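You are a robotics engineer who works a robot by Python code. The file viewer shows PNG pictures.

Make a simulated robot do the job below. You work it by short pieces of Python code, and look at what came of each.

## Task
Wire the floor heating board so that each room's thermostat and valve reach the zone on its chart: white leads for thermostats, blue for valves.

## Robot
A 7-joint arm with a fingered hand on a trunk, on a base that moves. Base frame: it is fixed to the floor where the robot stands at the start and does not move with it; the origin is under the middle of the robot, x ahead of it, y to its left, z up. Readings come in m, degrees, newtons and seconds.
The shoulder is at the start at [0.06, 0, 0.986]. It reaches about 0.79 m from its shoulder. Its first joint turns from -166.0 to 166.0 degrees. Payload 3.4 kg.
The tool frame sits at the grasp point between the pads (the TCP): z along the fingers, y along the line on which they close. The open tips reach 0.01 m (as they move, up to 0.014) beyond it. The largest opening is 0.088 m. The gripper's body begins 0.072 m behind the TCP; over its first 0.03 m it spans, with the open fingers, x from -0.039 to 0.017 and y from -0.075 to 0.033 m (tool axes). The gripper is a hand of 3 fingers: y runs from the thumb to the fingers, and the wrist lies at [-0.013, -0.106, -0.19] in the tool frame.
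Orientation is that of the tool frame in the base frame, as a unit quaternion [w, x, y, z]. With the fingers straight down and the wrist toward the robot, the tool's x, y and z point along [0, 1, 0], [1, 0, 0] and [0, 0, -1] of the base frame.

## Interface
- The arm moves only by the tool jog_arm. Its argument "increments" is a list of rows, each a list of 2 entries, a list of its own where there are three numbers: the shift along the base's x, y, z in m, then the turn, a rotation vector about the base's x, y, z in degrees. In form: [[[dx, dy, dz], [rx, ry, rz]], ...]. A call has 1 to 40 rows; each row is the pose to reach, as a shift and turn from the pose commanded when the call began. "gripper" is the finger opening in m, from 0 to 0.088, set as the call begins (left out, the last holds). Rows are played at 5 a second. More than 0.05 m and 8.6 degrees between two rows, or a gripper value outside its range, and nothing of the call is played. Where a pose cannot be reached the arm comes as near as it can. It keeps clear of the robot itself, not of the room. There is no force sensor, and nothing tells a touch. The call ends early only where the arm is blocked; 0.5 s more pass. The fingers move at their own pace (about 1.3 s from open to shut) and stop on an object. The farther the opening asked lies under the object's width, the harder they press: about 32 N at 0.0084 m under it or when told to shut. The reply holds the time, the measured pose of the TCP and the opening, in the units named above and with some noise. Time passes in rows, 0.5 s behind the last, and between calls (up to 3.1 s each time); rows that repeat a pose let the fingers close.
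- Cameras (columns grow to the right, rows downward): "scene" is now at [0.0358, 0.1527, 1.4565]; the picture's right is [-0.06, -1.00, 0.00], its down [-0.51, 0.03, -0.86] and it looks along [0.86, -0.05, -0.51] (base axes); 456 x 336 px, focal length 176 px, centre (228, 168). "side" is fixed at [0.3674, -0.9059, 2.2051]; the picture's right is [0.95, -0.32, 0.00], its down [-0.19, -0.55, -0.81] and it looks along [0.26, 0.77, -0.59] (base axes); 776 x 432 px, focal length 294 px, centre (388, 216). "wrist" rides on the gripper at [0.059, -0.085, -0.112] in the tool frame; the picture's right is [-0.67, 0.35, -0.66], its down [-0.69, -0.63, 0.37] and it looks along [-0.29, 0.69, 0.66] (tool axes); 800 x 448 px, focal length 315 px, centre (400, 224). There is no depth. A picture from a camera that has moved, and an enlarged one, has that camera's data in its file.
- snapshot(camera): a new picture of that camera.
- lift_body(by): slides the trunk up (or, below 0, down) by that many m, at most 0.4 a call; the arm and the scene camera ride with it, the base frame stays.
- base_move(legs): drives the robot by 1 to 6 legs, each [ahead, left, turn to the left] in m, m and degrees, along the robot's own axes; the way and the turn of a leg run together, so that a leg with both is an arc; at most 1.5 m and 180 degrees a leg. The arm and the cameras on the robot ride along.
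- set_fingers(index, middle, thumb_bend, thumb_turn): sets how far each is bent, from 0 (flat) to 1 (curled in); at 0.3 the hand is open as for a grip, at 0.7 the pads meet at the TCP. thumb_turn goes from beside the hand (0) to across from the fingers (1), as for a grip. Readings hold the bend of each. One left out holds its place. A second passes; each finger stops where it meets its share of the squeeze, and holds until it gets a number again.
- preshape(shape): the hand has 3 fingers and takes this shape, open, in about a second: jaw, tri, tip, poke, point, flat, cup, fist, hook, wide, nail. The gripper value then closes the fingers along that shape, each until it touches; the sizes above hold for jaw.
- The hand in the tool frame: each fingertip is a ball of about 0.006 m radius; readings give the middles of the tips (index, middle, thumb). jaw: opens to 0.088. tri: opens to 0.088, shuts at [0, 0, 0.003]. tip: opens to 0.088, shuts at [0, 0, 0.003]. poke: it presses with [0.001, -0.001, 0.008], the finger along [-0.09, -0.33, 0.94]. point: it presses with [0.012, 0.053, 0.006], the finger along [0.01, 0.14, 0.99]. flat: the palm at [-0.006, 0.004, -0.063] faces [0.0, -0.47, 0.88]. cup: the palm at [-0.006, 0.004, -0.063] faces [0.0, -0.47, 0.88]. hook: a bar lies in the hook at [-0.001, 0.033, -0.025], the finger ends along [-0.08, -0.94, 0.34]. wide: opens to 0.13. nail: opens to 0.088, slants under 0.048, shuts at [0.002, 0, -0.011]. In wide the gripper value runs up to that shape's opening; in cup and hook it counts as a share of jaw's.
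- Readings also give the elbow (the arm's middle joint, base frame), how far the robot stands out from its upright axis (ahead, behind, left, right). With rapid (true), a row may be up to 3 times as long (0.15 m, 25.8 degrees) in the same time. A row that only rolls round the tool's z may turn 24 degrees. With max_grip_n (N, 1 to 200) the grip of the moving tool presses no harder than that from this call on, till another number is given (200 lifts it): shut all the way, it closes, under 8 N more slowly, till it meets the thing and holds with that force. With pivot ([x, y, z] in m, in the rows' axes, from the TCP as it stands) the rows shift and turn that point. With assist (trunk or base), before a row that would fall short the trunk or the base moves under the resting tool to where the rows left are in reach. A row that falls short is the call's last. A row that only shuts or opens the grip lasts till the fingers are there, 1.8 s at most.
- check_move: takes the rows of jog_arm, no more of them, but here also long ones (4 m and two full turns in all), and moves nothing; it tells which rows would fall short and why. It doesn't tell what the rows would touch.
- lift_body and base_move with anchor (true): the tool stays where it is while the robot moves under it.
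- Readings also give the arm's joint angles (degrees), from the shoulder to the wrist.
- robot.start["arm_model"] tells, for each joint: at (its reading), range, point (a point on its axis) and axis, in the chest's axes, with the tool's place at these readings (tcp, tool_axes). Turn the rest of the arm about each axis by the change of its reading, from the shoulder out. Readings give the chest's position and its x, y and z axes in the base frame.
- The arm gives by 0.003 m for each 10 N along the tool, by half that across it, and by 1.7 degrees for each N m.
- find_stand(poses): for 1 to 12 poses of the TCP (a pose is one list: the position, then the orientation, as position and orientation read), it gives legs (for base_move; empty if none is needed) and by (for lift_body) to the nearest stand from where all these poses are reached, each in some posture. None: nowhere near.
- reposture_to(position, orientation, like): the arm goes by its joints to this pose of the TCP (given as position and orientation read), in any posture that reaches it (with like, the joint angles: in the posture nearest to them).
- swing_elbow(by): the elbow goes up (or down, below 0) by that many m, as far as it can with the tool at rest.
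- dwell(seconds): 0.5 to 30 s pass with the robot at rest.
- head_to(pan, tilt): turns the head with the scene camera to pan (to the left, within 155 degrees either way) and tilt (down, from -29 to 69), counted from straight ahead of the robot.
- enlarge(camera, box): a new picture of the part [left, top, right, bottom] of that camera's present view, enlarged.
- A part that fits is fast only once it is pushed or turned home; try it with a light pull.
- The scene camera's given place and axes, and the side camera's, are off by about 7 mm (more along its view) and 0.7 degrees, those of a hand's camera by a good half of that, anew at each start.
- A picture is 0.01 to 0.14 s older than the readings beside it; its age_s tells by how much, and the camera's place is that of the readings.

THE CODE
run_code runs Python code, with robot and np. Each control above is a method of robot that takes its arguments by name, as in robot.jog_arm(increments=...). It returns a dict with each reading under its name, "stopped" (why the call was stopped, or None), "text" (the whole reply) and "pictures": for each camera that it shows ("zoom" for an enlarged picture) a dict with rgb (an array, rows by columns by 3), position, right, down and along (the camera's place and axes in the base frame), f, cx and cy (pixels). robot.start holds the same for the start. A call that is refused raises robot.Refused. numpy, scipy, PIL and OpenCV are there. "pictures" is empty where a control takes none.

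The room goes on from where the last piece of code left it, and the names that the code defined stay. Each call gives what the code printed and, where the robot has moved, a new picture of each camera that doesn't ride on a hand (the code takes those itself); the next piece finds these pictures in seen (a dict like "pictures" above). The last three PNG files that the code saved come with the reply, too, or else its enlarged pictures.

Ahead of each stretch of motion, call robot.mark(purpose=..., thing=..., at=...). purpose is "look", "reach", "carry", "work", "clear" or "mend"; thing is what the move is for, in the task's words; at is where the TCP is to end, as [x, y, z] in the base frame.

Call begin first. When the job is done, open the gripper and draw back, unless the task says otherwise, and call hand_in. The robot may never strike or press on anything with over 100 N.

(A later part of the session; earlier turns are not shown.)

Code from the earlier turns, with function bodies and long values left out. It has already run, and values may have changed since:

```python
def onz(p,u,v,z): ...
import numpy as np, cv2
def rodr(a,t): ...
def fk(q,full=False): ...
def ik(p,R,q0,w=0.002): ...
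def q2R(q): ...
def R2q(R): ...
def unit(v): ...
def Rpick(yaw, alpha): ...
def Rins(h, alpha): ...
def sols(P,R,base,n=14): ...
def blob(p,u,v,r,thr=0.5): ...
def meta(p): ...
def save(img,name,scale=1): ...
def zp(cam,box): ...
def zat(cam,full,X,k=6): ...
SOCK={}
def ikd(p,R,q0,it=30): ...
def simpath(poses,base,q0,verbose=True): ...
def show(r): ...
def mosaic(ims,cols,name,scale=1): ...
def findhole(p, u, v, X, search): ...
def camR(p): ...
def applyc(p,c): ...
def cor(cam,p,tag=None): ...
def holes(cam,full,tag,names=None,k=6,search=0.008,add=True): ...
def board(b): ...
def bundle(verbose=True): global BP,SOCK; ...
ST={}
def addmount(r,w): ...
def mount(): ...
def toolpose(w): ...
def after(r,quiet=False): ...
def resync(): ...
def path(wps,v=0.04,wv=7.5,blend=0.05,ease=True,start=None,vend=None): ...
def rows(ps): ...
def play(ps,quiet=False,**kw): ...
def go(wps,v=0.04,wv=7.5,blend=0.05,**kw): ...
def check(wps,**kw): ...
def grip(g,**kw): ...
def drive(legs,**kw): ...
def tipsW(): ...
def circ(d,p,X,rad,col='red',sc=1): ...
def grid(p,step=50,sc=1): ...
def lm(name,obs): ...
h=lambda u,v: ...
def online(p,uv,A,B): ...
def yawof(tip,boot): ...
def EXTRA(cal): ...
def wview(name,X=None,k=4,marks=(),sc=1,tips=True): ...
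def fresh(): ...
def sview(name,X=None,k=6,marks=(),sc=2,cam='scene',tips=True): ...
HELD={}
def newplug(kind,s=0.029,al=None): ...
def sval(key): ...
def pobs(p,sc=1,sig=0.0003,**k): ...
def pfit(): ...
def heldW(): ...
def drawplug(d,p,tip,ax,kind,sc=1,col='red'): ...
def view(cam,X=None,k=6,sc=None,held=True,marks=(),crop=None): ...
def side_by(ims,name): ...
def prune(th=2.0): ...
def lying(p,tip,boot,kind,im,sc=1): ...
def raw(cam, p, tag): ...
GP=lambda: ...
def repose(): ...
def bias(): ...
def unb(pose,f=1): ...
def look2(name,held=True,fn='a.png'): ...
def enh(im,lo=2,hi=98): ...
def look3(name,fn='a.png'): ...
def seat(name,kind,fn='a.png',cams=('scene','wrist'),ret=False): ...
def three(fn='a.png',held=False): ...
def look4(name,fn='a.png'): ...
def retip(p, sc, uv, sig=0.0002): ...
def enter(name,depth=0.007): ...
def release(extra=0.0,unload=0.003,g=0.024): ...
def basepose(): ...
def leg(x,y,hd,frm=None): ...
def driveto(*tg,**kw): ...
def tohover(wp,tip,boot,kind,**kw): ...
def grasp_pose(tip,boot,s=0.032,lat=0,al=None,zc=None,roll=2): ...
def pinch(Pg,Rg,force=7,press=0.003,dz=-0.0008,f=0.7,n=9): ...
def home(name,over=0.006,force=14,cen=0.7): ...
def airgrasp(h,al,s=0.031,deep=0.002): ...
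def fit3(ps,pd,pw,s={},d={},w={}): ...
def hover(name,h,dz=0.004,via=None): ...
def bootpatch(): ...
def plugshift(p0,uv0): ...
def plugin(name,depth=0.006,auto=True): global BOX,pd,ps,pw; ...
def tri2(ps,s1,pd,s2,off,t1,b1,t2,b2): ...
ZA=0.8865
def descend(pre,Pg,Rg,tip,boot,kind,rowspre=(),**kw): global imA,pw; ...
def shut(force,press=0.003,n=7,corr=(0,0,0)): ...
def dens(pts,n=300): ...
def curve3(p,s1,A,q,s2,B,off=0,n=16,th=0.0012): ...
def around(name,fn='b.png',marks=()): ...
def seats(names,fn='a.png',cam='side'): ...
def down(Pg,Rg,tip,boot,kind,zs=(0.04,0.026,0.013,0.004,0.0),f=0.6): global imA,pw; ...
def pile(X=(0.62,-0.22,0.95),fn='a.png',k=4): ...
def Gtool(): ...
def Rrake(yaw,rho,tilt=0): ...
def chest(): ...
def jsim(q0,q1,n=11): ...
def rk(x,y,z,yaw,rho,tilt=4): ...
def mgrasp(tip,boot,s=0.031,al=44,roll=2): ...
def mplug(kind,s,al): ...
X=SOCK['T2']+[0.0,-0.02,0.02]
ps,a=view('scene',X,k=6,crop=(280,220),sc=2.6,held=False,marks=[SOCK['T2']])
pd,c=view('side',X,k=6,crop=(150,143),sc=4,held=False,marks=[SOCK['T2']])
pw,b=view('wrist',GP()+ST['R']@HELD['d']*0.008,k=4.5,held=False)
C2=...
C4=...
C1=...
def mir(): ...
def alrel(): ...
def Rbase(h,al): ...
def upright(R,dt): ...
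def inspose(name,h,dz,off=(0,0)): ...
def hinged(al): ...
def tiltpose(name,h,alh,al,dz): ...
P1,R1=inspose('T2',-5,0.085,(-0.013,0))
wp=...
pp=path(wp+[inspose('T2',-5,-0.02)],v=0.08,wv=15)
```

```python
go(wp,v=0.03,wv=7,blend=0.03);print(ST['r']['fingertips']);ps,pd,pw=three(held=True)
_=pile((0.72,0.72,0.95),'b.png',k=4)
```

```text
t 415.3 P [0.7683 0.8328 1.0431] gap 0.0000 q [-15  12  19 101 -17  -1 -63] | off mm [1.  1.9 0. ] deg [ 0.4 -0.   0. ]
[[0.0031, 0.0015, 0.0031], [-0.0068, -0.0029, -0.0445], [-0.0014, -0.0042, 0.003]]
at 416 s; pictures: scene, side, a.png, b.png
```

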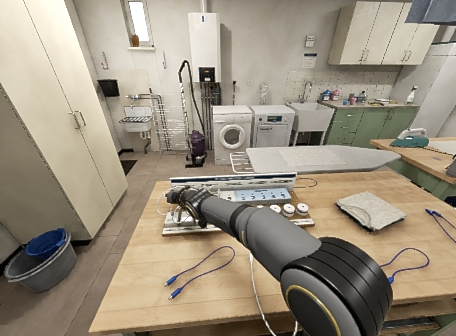

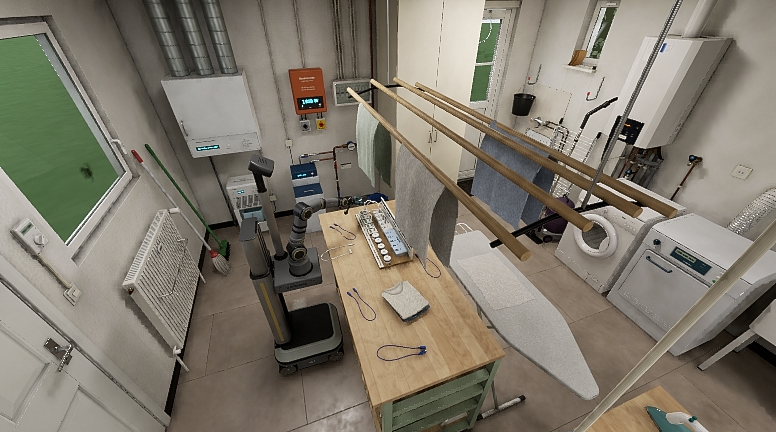

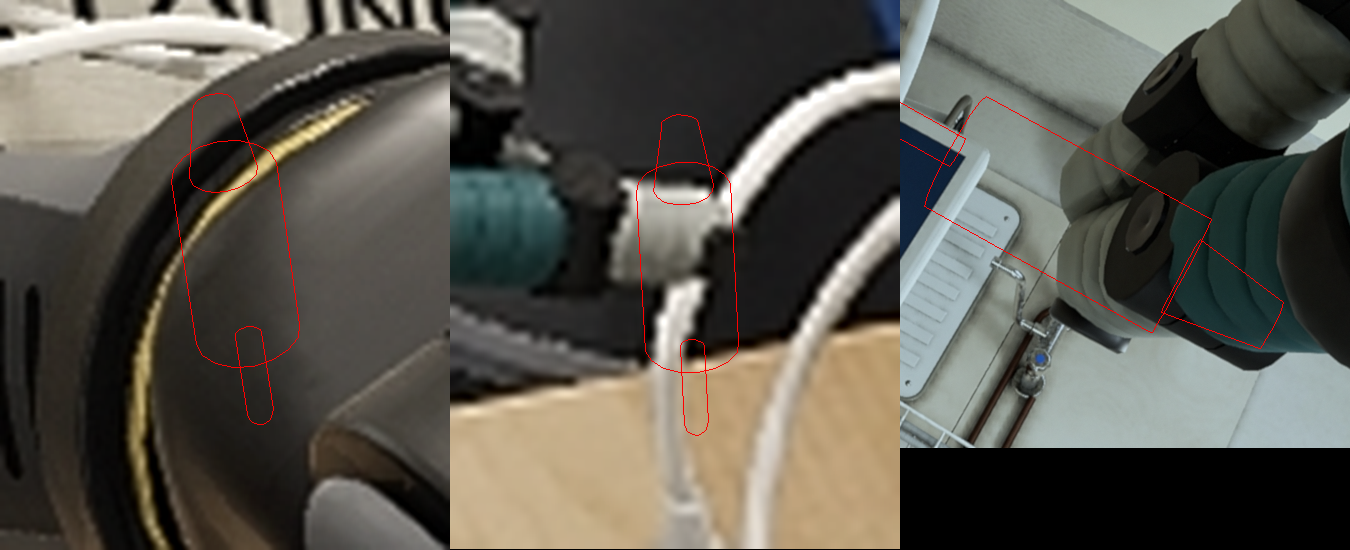

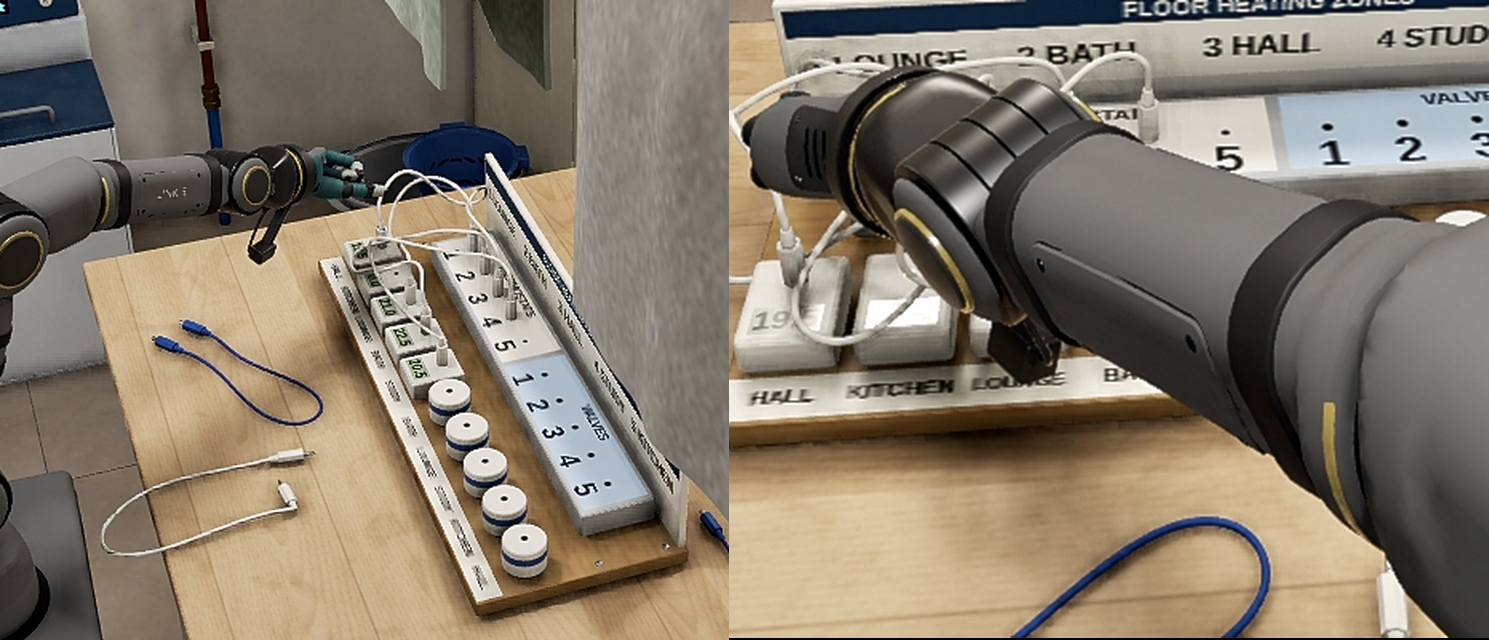

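```python
HELD.clear()
pd,c=view('side',np.array([0.53,0.55,0.886]),crop=(270,180),sc=4.5,held=False);c=enh(c,1,99.5);c.save('a.png')
```

```text
at 418 s; pictures: a.png
```

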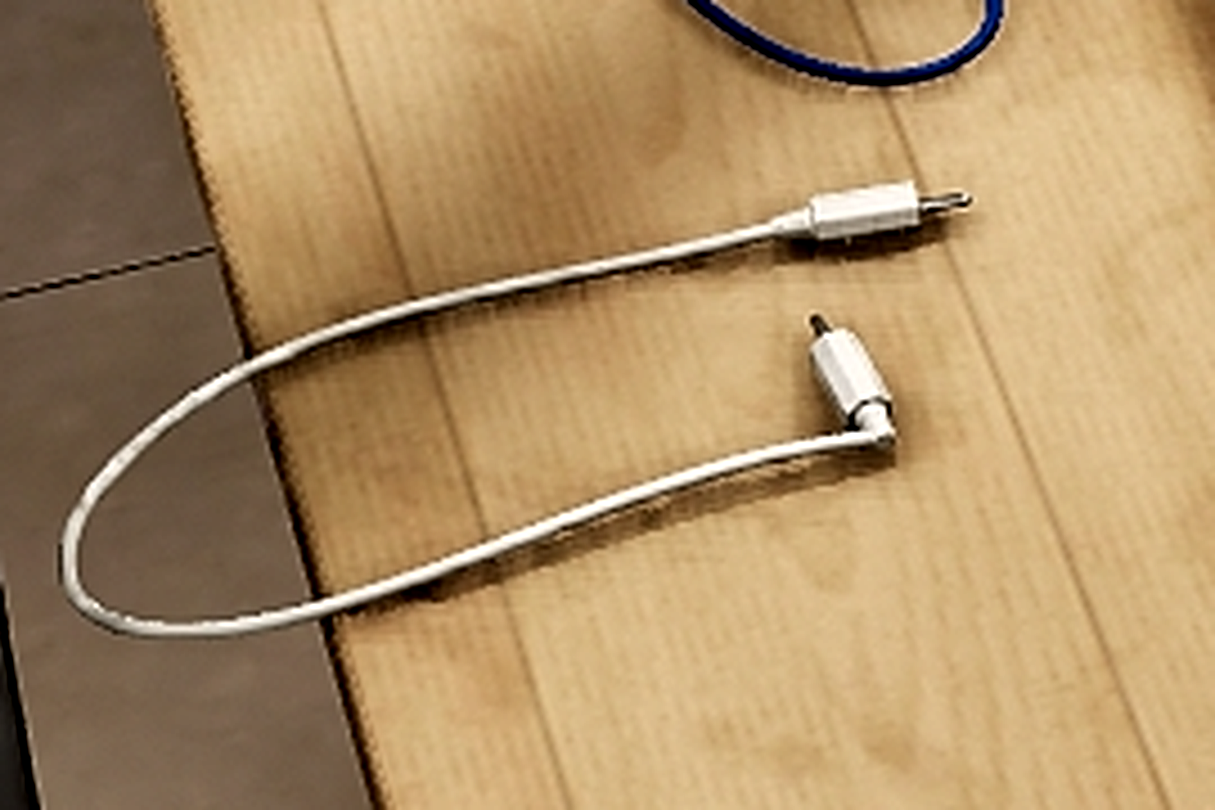

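```python
tip=onz(pd,971/4.5,199/4.5,ZA);boot=onz(pd,772/4.5,230/4.5,ZA);print(tip,boot,yawof(tip,boot),np.linalg.norm(tip-boot))
tip2=onz(pd,814/4.5,315/4.5,0.883);boot2=onz(pd,884/4.5,436/4.5,0.892);print(tip2,boot2,yawof(tip2,boot2),np.linalg.norm(tip2-boot2))
Pg,Rg=grasp_pose(tip,boot,0.031,al=45)
newplug('w',0.031,36);P1,R1=inspose('ZT5',62,0.03);HELD.clear()
bp=np.array(basepose())
for by in (0.5457,0.62,0.70):
    sh=np.array([0,bp[1]-by,0])
    wp=[(Pg+sh+[0,0,0.10],Rg),(Pg+sh,Rg),(Pg+sh+[0.02,0,0.07],Rpick(-20,38)),(np.array([0.70,0.60,1.04])+sh,Rpick(-70,5)),(P1+sh+[-0.04,-0.01,0.035],Rpick(-112,-32)),(P1+sh,R1),(P1+sh-[0,0,0.05],R1)]
    print(by,end=' ');r=check(wp)
```

```text
[0.6303 0.5953 0.8865] [0.5808 0.5997 0.8865] -5.151361402472805 0.04976647491343446
[0.5844 0.5695 0.883 ] [0.5895 0.5118 0.892 ] 95.03510341446615 0.05864168230256049
0.5457 would fall short: row 9, 10 (row 9: joint 4 at its end (1 is at the shoulder); short by 0.031 m and 0.0 degrees; another posture of the arm reaches the last pose; with assist the robot looks for a place from which the rows are in reach)
fingertips at the last pose, as now bent (base frame): [[0.888, 0.651, 0.94], [0.862, 0.616, 0.962], [0.879, 0.653, 0.938]]
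0.62 every row is in reach
fingertips at the last pose, as now bent (base frame): [[0.888, 0.577, 0.941], [0.862, 0.543, 0.961], [0.88, 0.578, 0.938]]
0.7 every row is in reach
fingertips at the last pose, as now bent (base frame): [[0.886, 0.497, 0.941], [0.862, 0.462, 0.961], [0.88, 0.497, 0.938]]
at 420 s; pictures: scene, side
```

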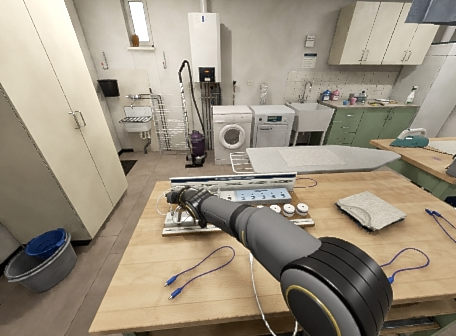

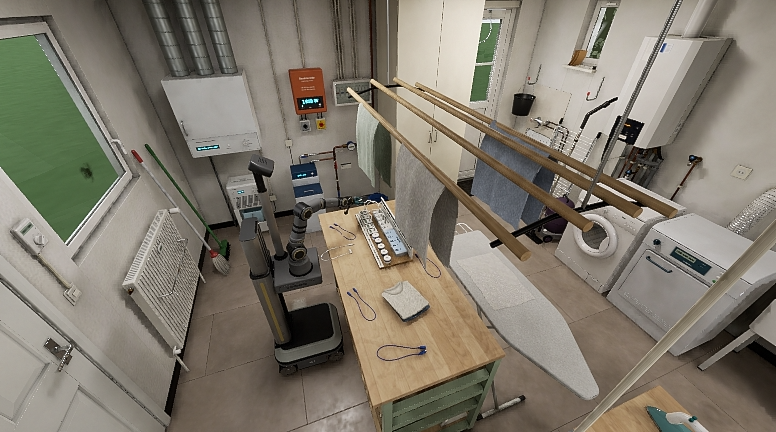

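```python
robot.mark(purpose='mend',thing='white lead',at=Pg.tolist())
Pm=np.array([0.64,0.60,1.03])
wp=[(ST['cP']+[-0.05,-0.03,0.02],ST['cR']),(Pm,Rpick(-5,48))]
r=check(wp)
if 'every row' in r['text']:
    go(wp,blend=0.04,gripper=0.023,max_grip_n=9)
    driveto((0.205,0.68,-1.0),anchor=True)
    wp=[(Pg+[0,0,0.075],Rg),(Pg+[0,0,0.05],Rg)]
    r=check(wp+[(Pg,Rg),(Pg+[0.02,0,0.07],Rpick(-20,38)),(np.array([0.70,0.60,1.04]),Rpick(-70,5)),(P1+[-0.04,-0.01,0.035],Rpick(-112,-32)),(P1,R1),(P1-[0,0,0.05],R1)])
    if 'every row' in r['text']: pw=tohover(wp,tip,boot,'w',blend=0.03)
```

```text
every row is in reach
fingertips at the last pose, as now bent (base frame): [[0.643, 0.602, 1.026], [0.613, 0.6, 1.064], [0.645, 0.596, 1.029]]
t 423.6 P [0.6401 0.6005 1.0275] gap 0.0225 q [108  53 125 132 -30  29 -74] | off mm [ 0.1  0.5 -2.5] deg [ 0.2 -0.   0. ]
t 427.0 P [0.6401 0.6003 1.0259] gap 0.0225 q [111  70 117 121 -31  48 -93]
base [ 0.2051  0.6792 -1.0201]
every row is in reach
fingertips at the last pose, as now bent (base frame): [[0.898, 0.642, 0.941], [0.862, 0.617, 0.961], [0.867, 0.659, 0.941]]
t 428.3 P [0.5968 0.5977 0.9402] gap 0.0225 q [122  78 107 135 -36  44 -98] | off mm [-0.8 -1.4  1.4] deg [ 0.1 -0.1 -0.1]
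[[-0.0004, 0.0177, 0.0029], [-0.0072, -0.003, -0.0401], [0.001, -0.0176, 0.0025]]
at 428 s; pictures: scene, side, a.png
```

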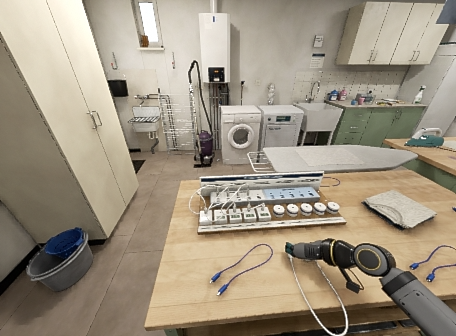

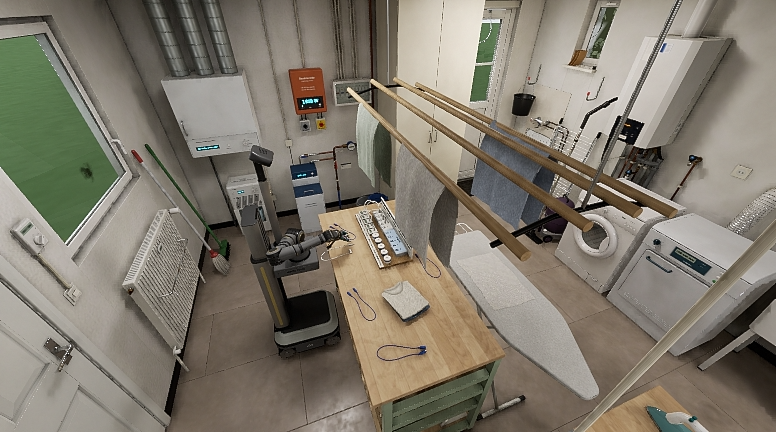

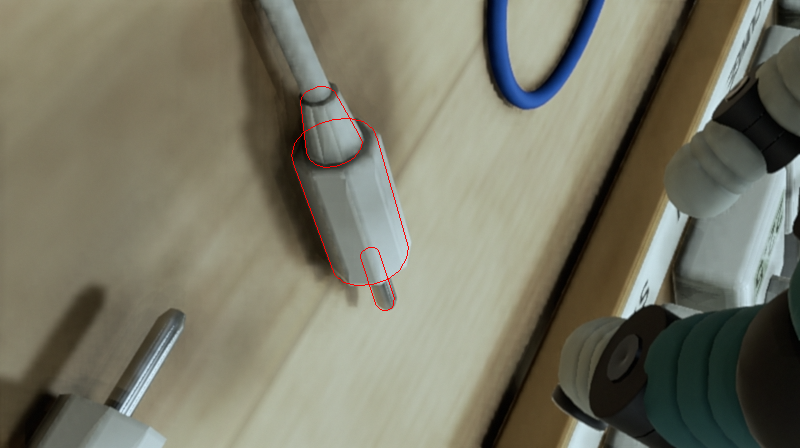

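```python
print(ST['r']['elbow'])
e=down(Pg,Rg,tip,boot,'w');print(ST['r']['elbow'])
if np.linalg.norm(e[:2])<0.003 and e[2]<0.002: print(shut(9,corr=(-e[0]*.5,-e[1]*.5,0)))
```

```text
[0.1576, 0.4466, 1.0479]
t 429.9 P [0.5975 0.5989 0.8887] gap 0.0222 q [ 122   80   97  138  -42   39 -102] | off mm [-0.7 -1.1  1. ] deg [ 0.   0.  -0.2]
[0.6014 0.6164 0.8875] [0.5986 0.5807 0.8865] err [-0.2 -0.2 -0.2]
[0.1552, 0.4462, 1.0361]
t 431.9 P [0.5964 0.6003 0.8883] gap 0.0071 q [ 122   80   97  138  -42   39 -102] | off mm [-1.9  0.3  3.6] deg [ 0.4 -0.3 -0.2]
[[-0.0002, 0.0101, 0.0029], [-0.0075, -0.0033, -0.0488], [-0.0016, -0.0106, 0.0025]] [0.5995 0.6103 0.8868] [0.5983 0.5896 0.8873] gap 0.0208
True
at 432 s; pictures: scene, side, a.png
```

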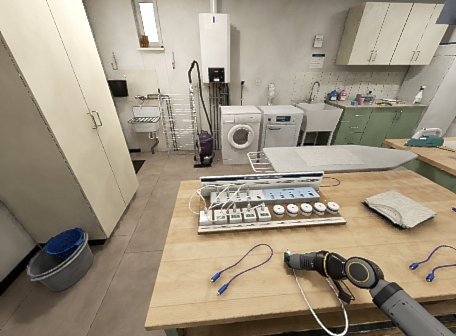

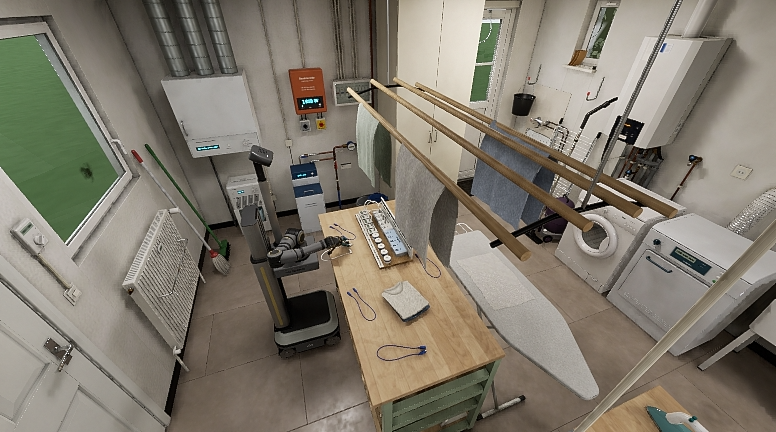

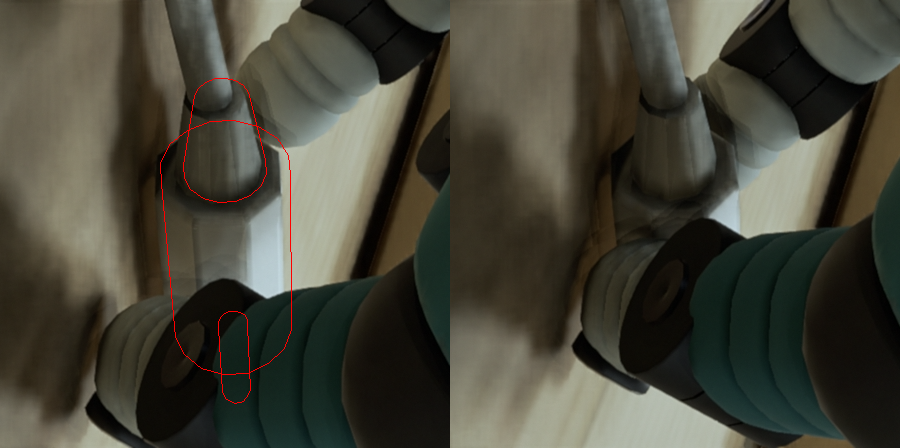

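```python
newplug('w',0.031,36);P1,R1=inspose('ZT5',62,0.028);c0=ST['cP'].copy()
robot.mark(purpose='carry',thing='white lead',at=inspose('ZT5',62,0.0)[0].tolist())
ps_=[(c0+[0,0,0.006],Rg),(c0+[0,0,0.017],Rg)]
ps_+=path([(c0+[0.015,0,0.07],Rpick(-20,38)),(np.array([0.70,0.61,1.05]),Rpick(-70,5)),(P1+[-0.04,-0.01,0.04],Rpick(-112,-38)),(P1+[-0.005,0,0.015],R1),(P1,R1)],start=ps_[-1],v=0.035,wv=7.5,blend=0.03)
r=robot.check_move(increments=rows(ps_+[(P1-[0,0,0.03],R1),(P1-[0,0,0.052],R1)]));print(len(ps_),r['text'])
if 'every row' in r['text']:
    play(ps_);print(ST['r']['fingertips']);ps,pd,pw=three(held=True);_=pile((0.72,0.65,0.95),'b.png',k=4)
```

```text
24 every row is in reach
fingertips at the last pose, as now bent (base frame): [[0.892, 0.647, 0.938], [0.859, 0.613, 0.962], [0.872, 0.656, 0.938]]
t 438.0 P [0.8816 0.648  0.9919] gap 0.0099 q [52 46 58 82  0 16 23] | off mm [-0.1 -2.2  0.2] deg [ 0.1  0.1 -0.1]
[[0.0016, 0.0108, 0.003], [-0.0075, -0.0012, -0.0476], [-0.0016, -0.0106, 0.0025]]
at 438 s; pictures: scene, side, a.png, b.png
```

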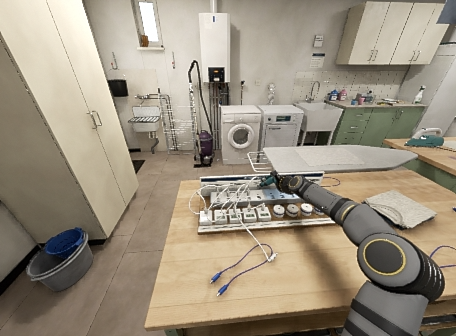

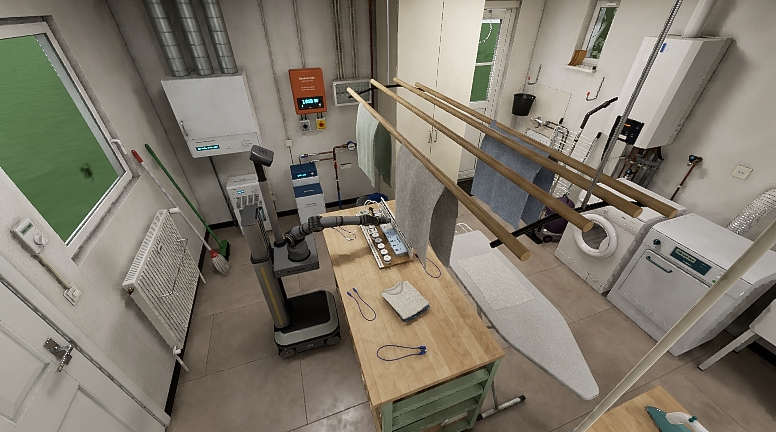

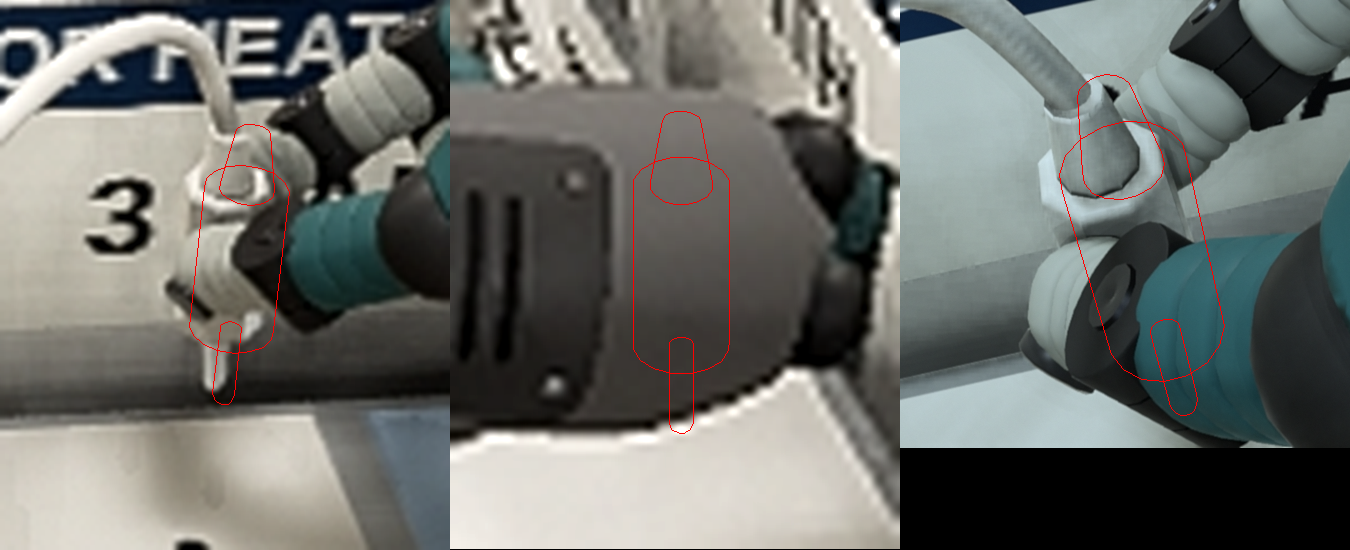

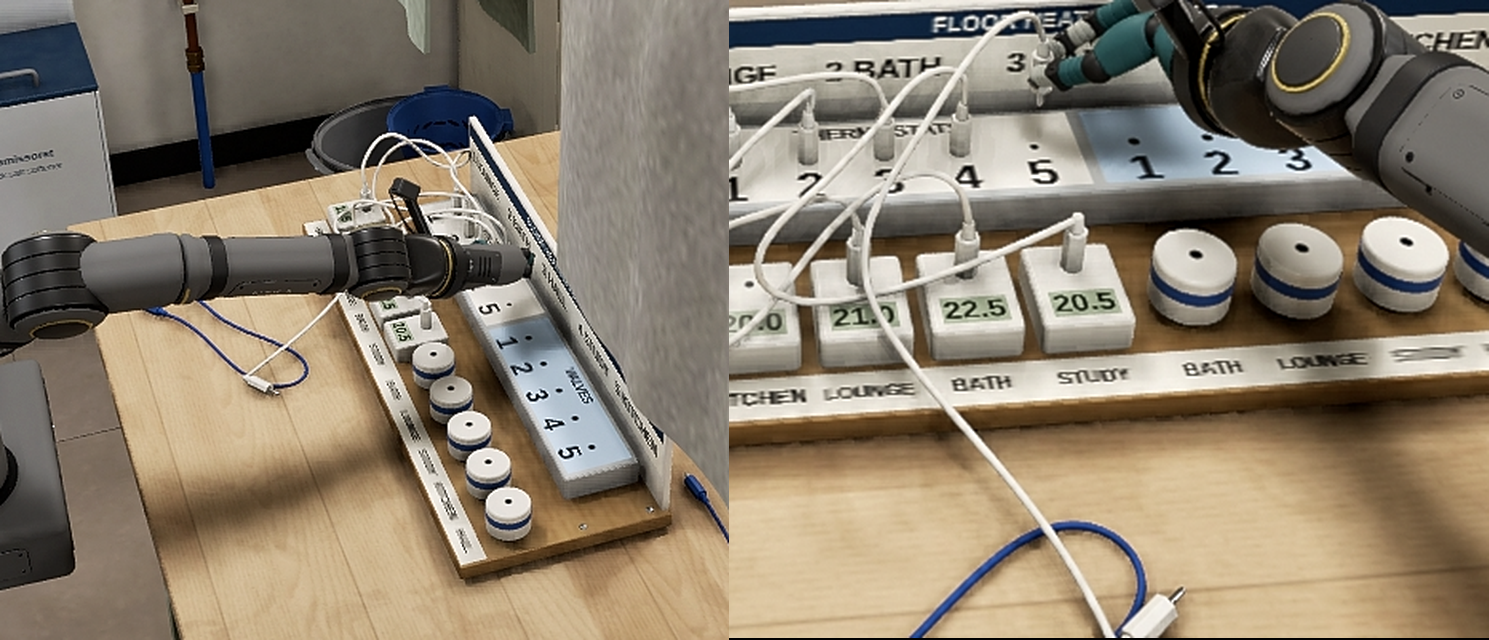

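```python
fit3(ps,pd,pw,dict(tip=(213,391),boot=(229,131)),{},dict(boot=(176,95),rear=(200,178)));print(alrel())
hover('ZT5',62);ps,pd,pw=look4('ZT5')
```

```text
tip(tool) mm [-24.8   2.   22.7] sd [0.4 0.8 0.5] side 3.6 pitch 1.2 deg s 31.8 res [ 0.1  0.4  1.   0.9 -1.   0.3 -0.9 -2.3 -0.1 -1.1  0.3  0.8  0.1]
(array([0.8851, 0.6504, 0.9585]), array([ 0.0426, -0.0461, -0.998 ]))
34.83529269992705
t 439.8 P [0.8811 0.6482 0.9655] gap 0.0099 q [52 49 57 82  1 16 23] | off mm [ 0.8 -1.4 -1.3] deg [0.3 0.2 0. ]
[[0.0016, 0.0108, 0.003], [-0.0075, -0.0012, -0.0476], [-0.0016, -0.0106, 0.0025]]
tip-hole mm [0.7 0.5 1.7] axis [-0.0041  0.0046 -1.    ]
at 440 s; pictures: scene, side, a.png
```

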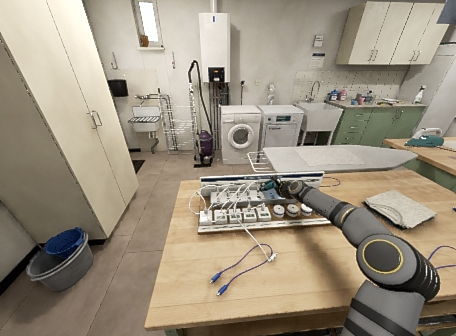

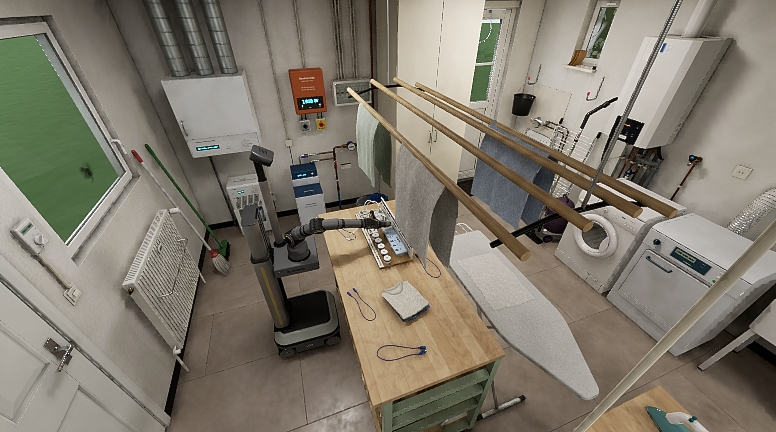

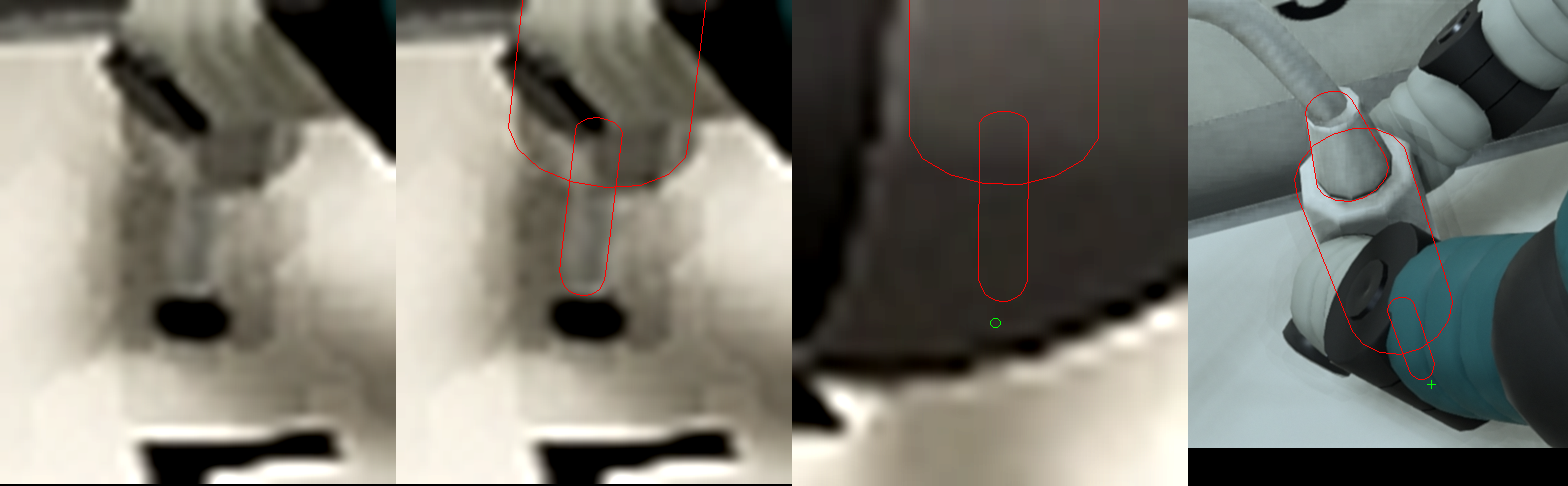

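```python
retip(ps,11,(190,294));print(plugin('ZT5'))
pd2,c=view('side',np.array([0.605,0.64,0.886]),crop=(80,70),sc=8,held=False);ps2,a=view('scene',np.array([0.605,0.64,0.886]),crop=(150,140),sc=4,held=False);side_by([enh(a,1,99.5),enh(c,1,99.5)],'b.png')
```

```text
retip [-0.2 -0.3 -0.1]
shift [-0.5 -0.1 -1.5]
t 441.5 P [0.8791 0.6483 0.9583] gap 0.0061 q [52 49 58 83  1 15 22] | off mm [-0.8 -1.2  0. ] deg [ 0.2  0.2 -0.1]
[[-0.0004, 0.01, 0.0041], [-0.0075, -0.0012, -0.0476], [-0.0009, -0.0107, 0.0027]] [-1.5  0.2 -5.6]
plug shift mm [-1.   0.4] score 0.77 depth -5.6
t 443.4 P [0.8811 0.6492 0.9474] gap 0.0083 q [52 51 57 83  0 14 21] | off mm [ 0.2 -0.1  3.4] deg [ 0.2  0.  -0.2]
[[0.0002, 0.0088, 0.0034], [-0.0073, -0.002, -0.0489], [0.0008, -0.0098, 0.0014]] [  0.6   1.1 -16.6]
True
at 443 s; pictures: scene, side, a.png, b.png
```

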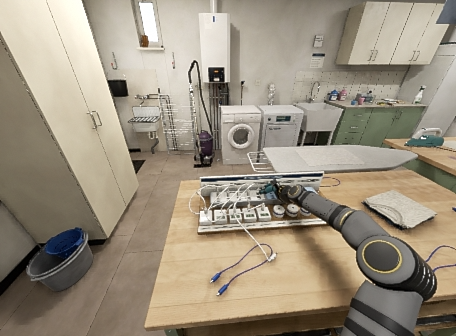

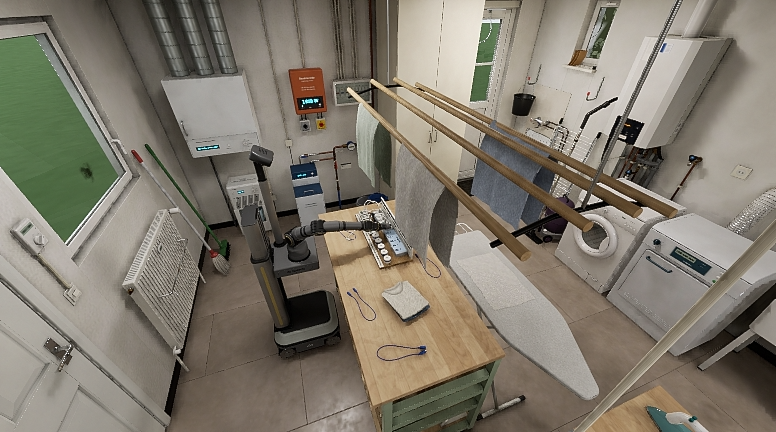

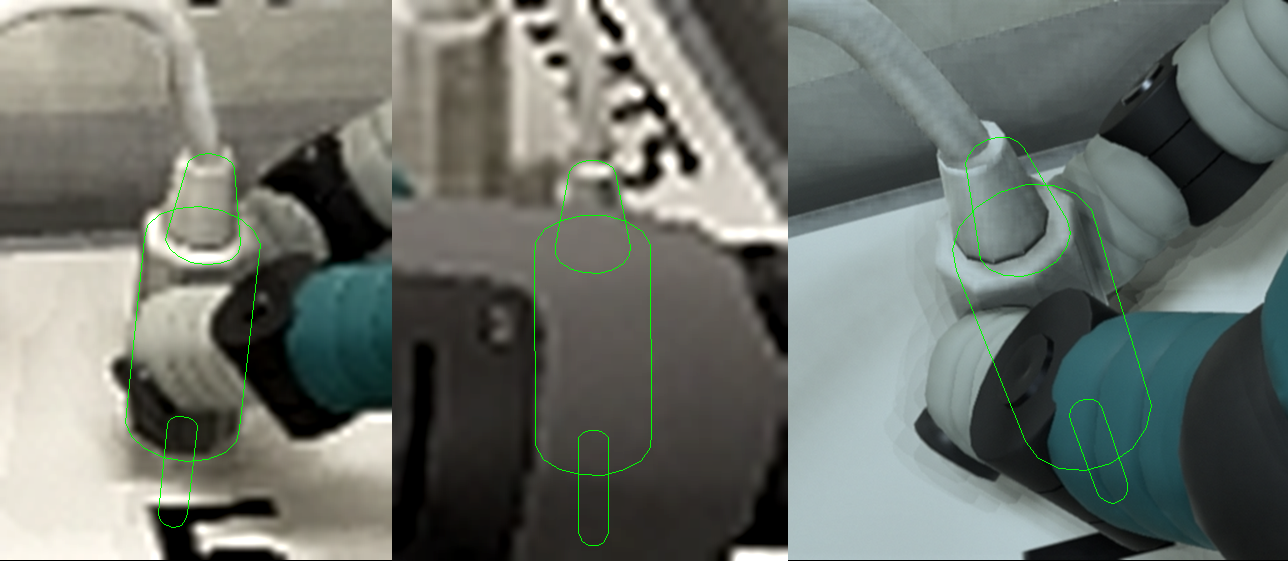

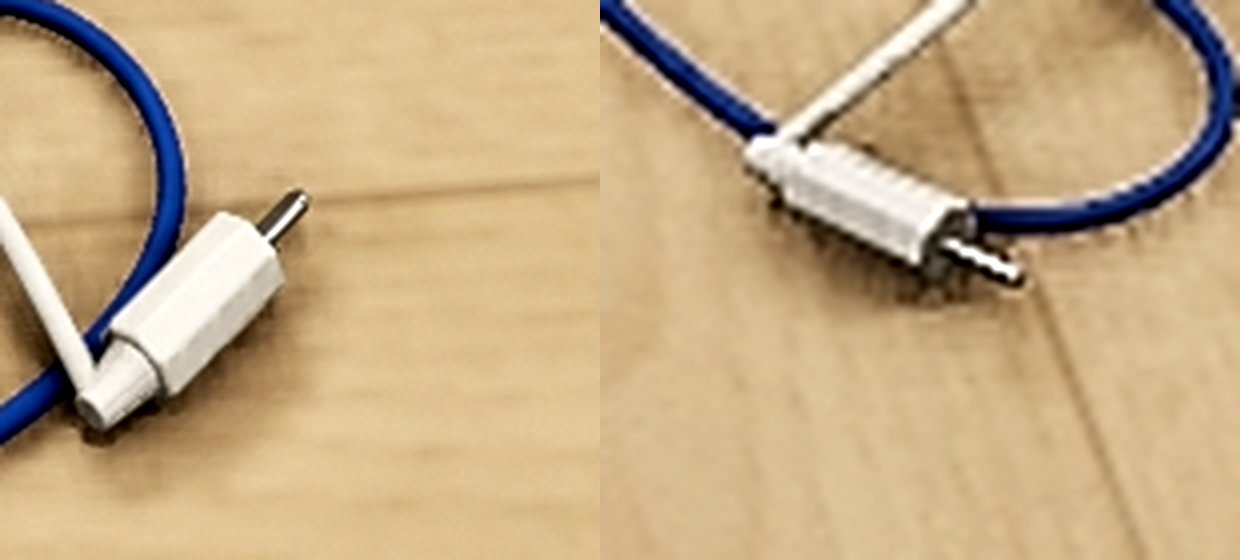

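```python
tip,boot=tri2(ps2,4,pd2,8,600,(305,194),(96,411),(1023,278),(757,152))
d_=unit((tip-boot)*[1,1,0]);y_=np.cross([0,0,1],d_)
for uv in [(20,415),(70,360),(130,295),(162,245),(172,190),(160,130),(125,70),(60,20)]:
    X=onz(ps2,uv[0]/4,uv[1]/4,0.883);print(X,'s %.1f lat %.1f'%(-(X-tip)@d_*1e3,(X-tip)@y_*1e3))
```

```text
[0.6178 0.6358 0.8871] [0.5876 0.6747 0.8875] len 0.0493 yaw -52.2 err 0.2 0.2
[0.5902 0.6841 0.883 ] s 55.1 lat 7.8
[0.5976 0.6751 0.883 ] s 43.4 lat 8.1
[0.6065 0.664  0.883 ] s 29.2 lat 8.4
[0.6138 0.6574 0.883 ] s 19.5 lat 10.0
[0.6221 0.6535 0.883 ] s 11.3 lat 14.3
[0.6317 0.6526 0.883 ] s 4.7 lat 21.2
[0.6418 0.655  0.883 ] s 0.5 lat 30.7
[0.6507 0.6625 0.883 ] s 0.9 lat 42.4
at 443 s; pictures: none, as the robot has not moved
```

```python
tip[2]=boot[2]=ZA;Pg,Rg=grasp_pose(tip,boot,0.031,al=44)
pre,back=release(unload=0.005)
Pm=np.array([0.715,0.62,1.03]);Rm=Rpick(-65,20);sh=np.array([0.095,0,0])
newplug('w',0.031,42);P1,R1=inspose('T2',12,0.085,(-0.013,0));P2,_=inspose('T2',12,-0.02);HELD.clear()
wp=[back,(back[0]+[-0.035,-0.02,0.045],back[1]),(Pm,Rm)]
later=[(Pg+d_*0.03+sh+[0,0,0.04],Rg),(Pg+d_*0.03+sh,Rg),(Pg+sh,Rg),(Pg+sh+[0.01,0.01,0.07],Rpick(-65,35)),(np.array([0.66,0.74,1.06])+sh,Rpick(-115,-10)),(P1+sh,R1),(P2+sh,R1)]
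r=check(wp+later[:3])
r=check(wp+[later[3],later[4],later[5],later[6]])
```

```text
every row is in reach
fingertips at the last pose, as now bent (base frame): [[0.702, 0.666, 0.887], [0.673, 0.683, 0.929], [0.686, 0.655, 0.887]]
every row is in reach
fingertips at the last pose, as now bent (base frame): [[0.881, 0.818, 0.935], [0.836, 0.82, 0.964], [0.877, 0.837, 0.936]]
at 443 s; pictures: scene, side
```

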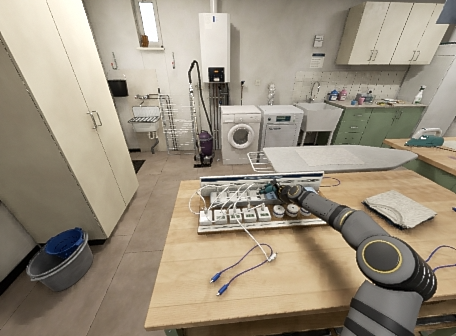

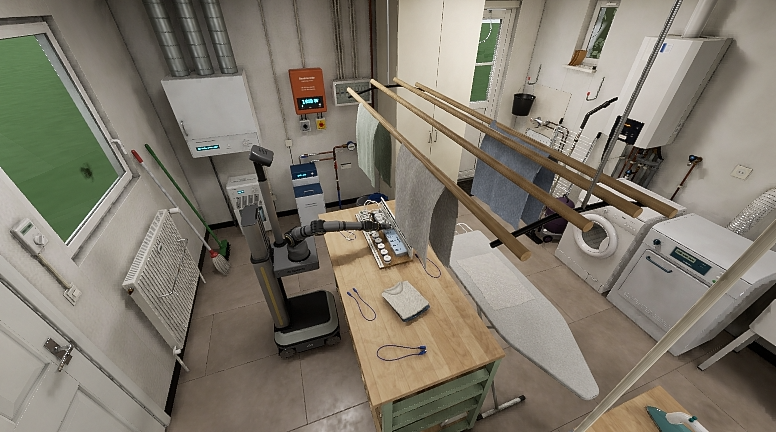

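```python
bp=np.array(basepose());tg=np.array([0.17,0.88]);sh=np.r_[bp[:2]-tg,0]
Pm=np.array([0.62,0.645,1.01])+sh;Rm=Rpick(-58,30)
newplug('w',0.031,42);P1,R1=inspose('T2',20,0.085,(-0.013,0));P2,_=inspose('T2',20,-0.02);HELD.clear()
wp=[back,(back[0]+[-0.035,-0.03,0.04],back[1]),(Pm,Rm)]
later=[(Pg+d_*0.03+sh+[0,0,0.04],Rg),(Pg+sh,Rg),(Pg+sh+[0.01,0.01,0.07],Rpick(-65,35)),(np.array([0.66,0.74,1.06])+sh,Rpick(-115,-10)),(P1+sh,R1)]
r=check(wp+later[:2])
if 'every row' in r['text']:
    robot.mark(purpose='clear',thing='white lead',at=Pm.tolist())
    play(pre+path(wp,start=pre[-1],blend=0.03),gripper=0.023)
    seats(['ZT5','ZT4','T5'])
    robot.mark(purpose='reach',thing='white lead',at=Pg.tolist())
    driveto((tg[0],tg[1],-1.0))
    r=check([(p_-sh,R_) for p_,R_ in later]+[(P2,R1)])
```

```text
every row is in reach
fingertips at the last pose, as now bent (base frame): [[0.642, 0.465, 0.887], [0.613, 0.482, 0.929], [0.626, 0.454, 0.887]]
t 447.9 P [0.6552 0.444  1.0089] gap 0.0237 q [119  39 102 109 -31  37 -54] | off mm [-0.3 -0.1 -1.1] deg [-0.1 -0.2 -0.3]
t 449.6 P [0.6179 0.6422 1.0085] gap 0.0237 q [119  39 102 109 -31  37 -54]
base [ 0.1713  0.8784 -1.0946]
every row is in reach
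fingertips at the last pose, as now bent (base frame): [[0.792, 0.811, 0.935], [0.751, 0.818, 0.959], [0.78, 0.845, 0.937]]
at 450 s; pictures: scene, side, a.png
```

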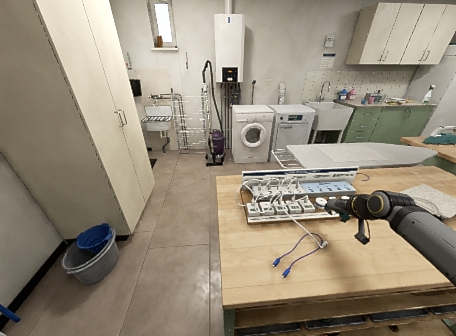

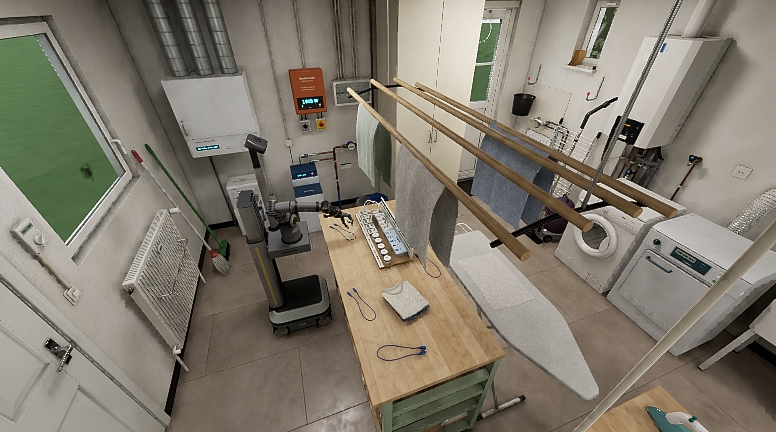

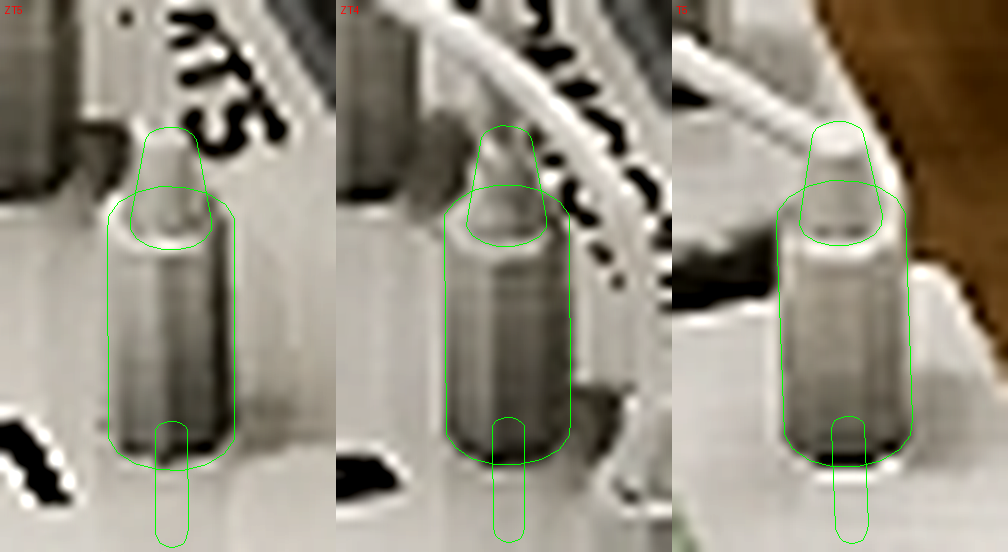

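```python
seats(['ZT2','ZT3','ZT4','ZT5'],cam='scene')
X=SOCK['T2']+[0.0,-0.02,0.02]
ps,a=view('scene',X,k=6,crop=(280,220),sc=2.6,held=False,marks=[SOCK['T2']])
pd,c=view('side',X,k=6,crop=(150,143),sc=4,held=False,marks=[SOCK['T2']])
side_by([enh(a,1,99.5),enh(c,1,99.5)],'b.png')
```

```text
at 450 s; pictures: a.png, b.png
```

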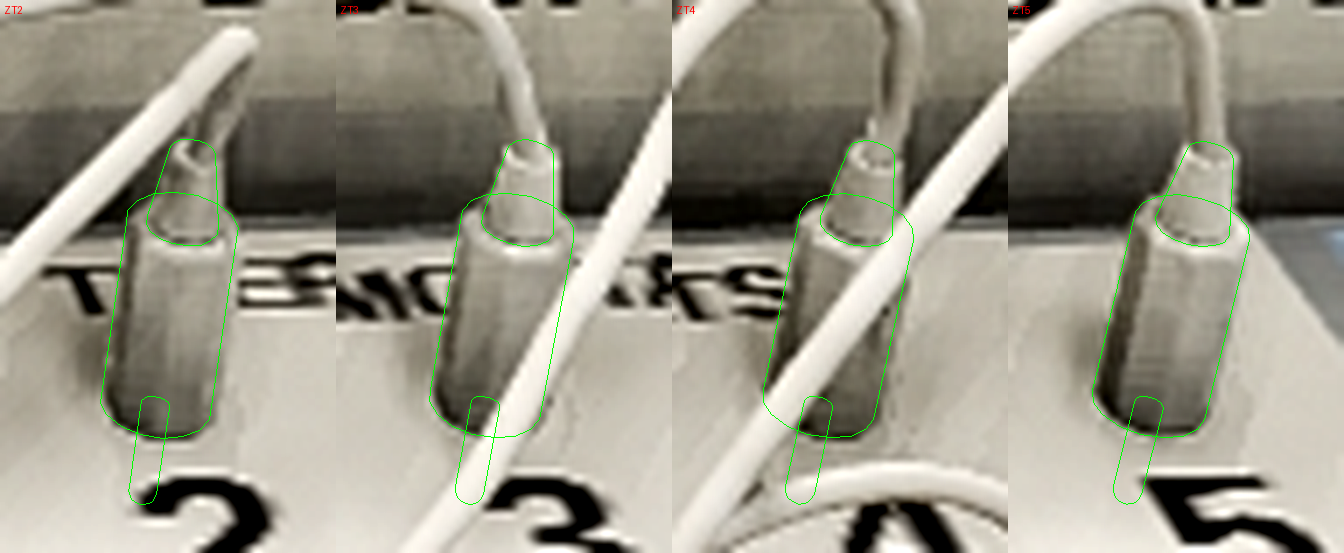

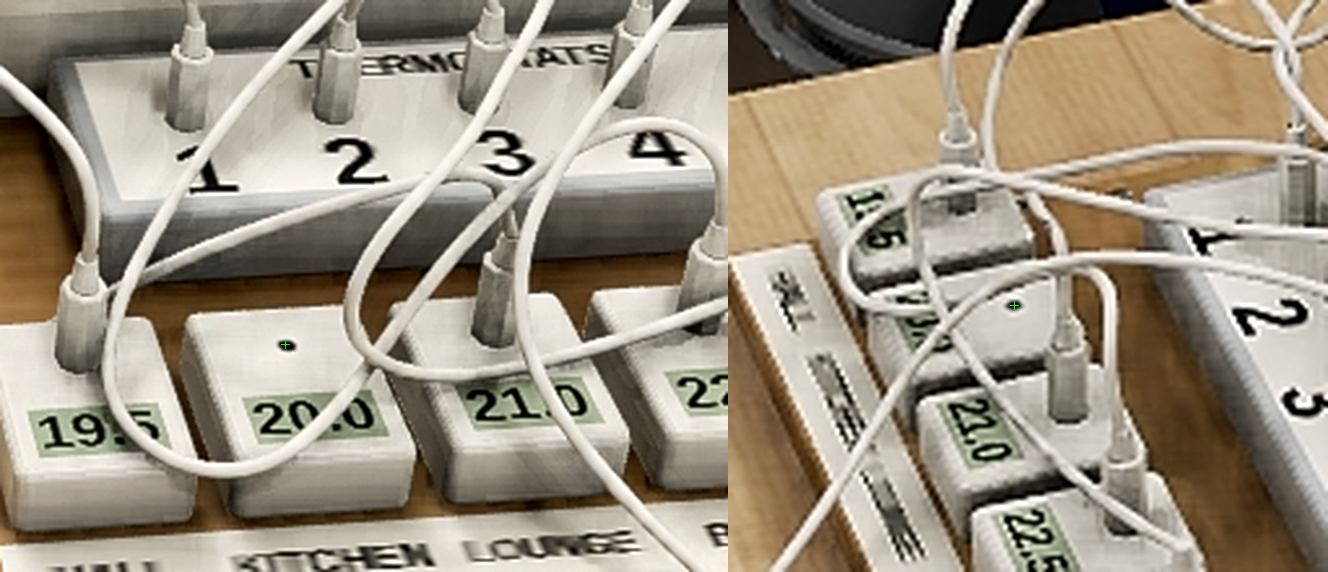

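```python
Pa=Pg+d_*0.031-y_*0.0065
pw=tohover([(Pa+[0,0,0.06],Rg),(Pa+[0,0,0.03],Rg)],tip,boot,'w',blend=0.02)
```

```text
t 450.8 P [0.6122 0.6359 0.9185] gap 0.0237 q [121  42  90 128 -44   7 -62] | off mm [-0.1  2.1 -0.4] deg [-0.1 -0.   0.1]
[[-0.0002, 0.0182, 0.0025], [-0.0071, -0.0027, -0.04], [0.0009, -0.0184, 0.001]]
at 451 s; pictures: scene, side, a.png
```

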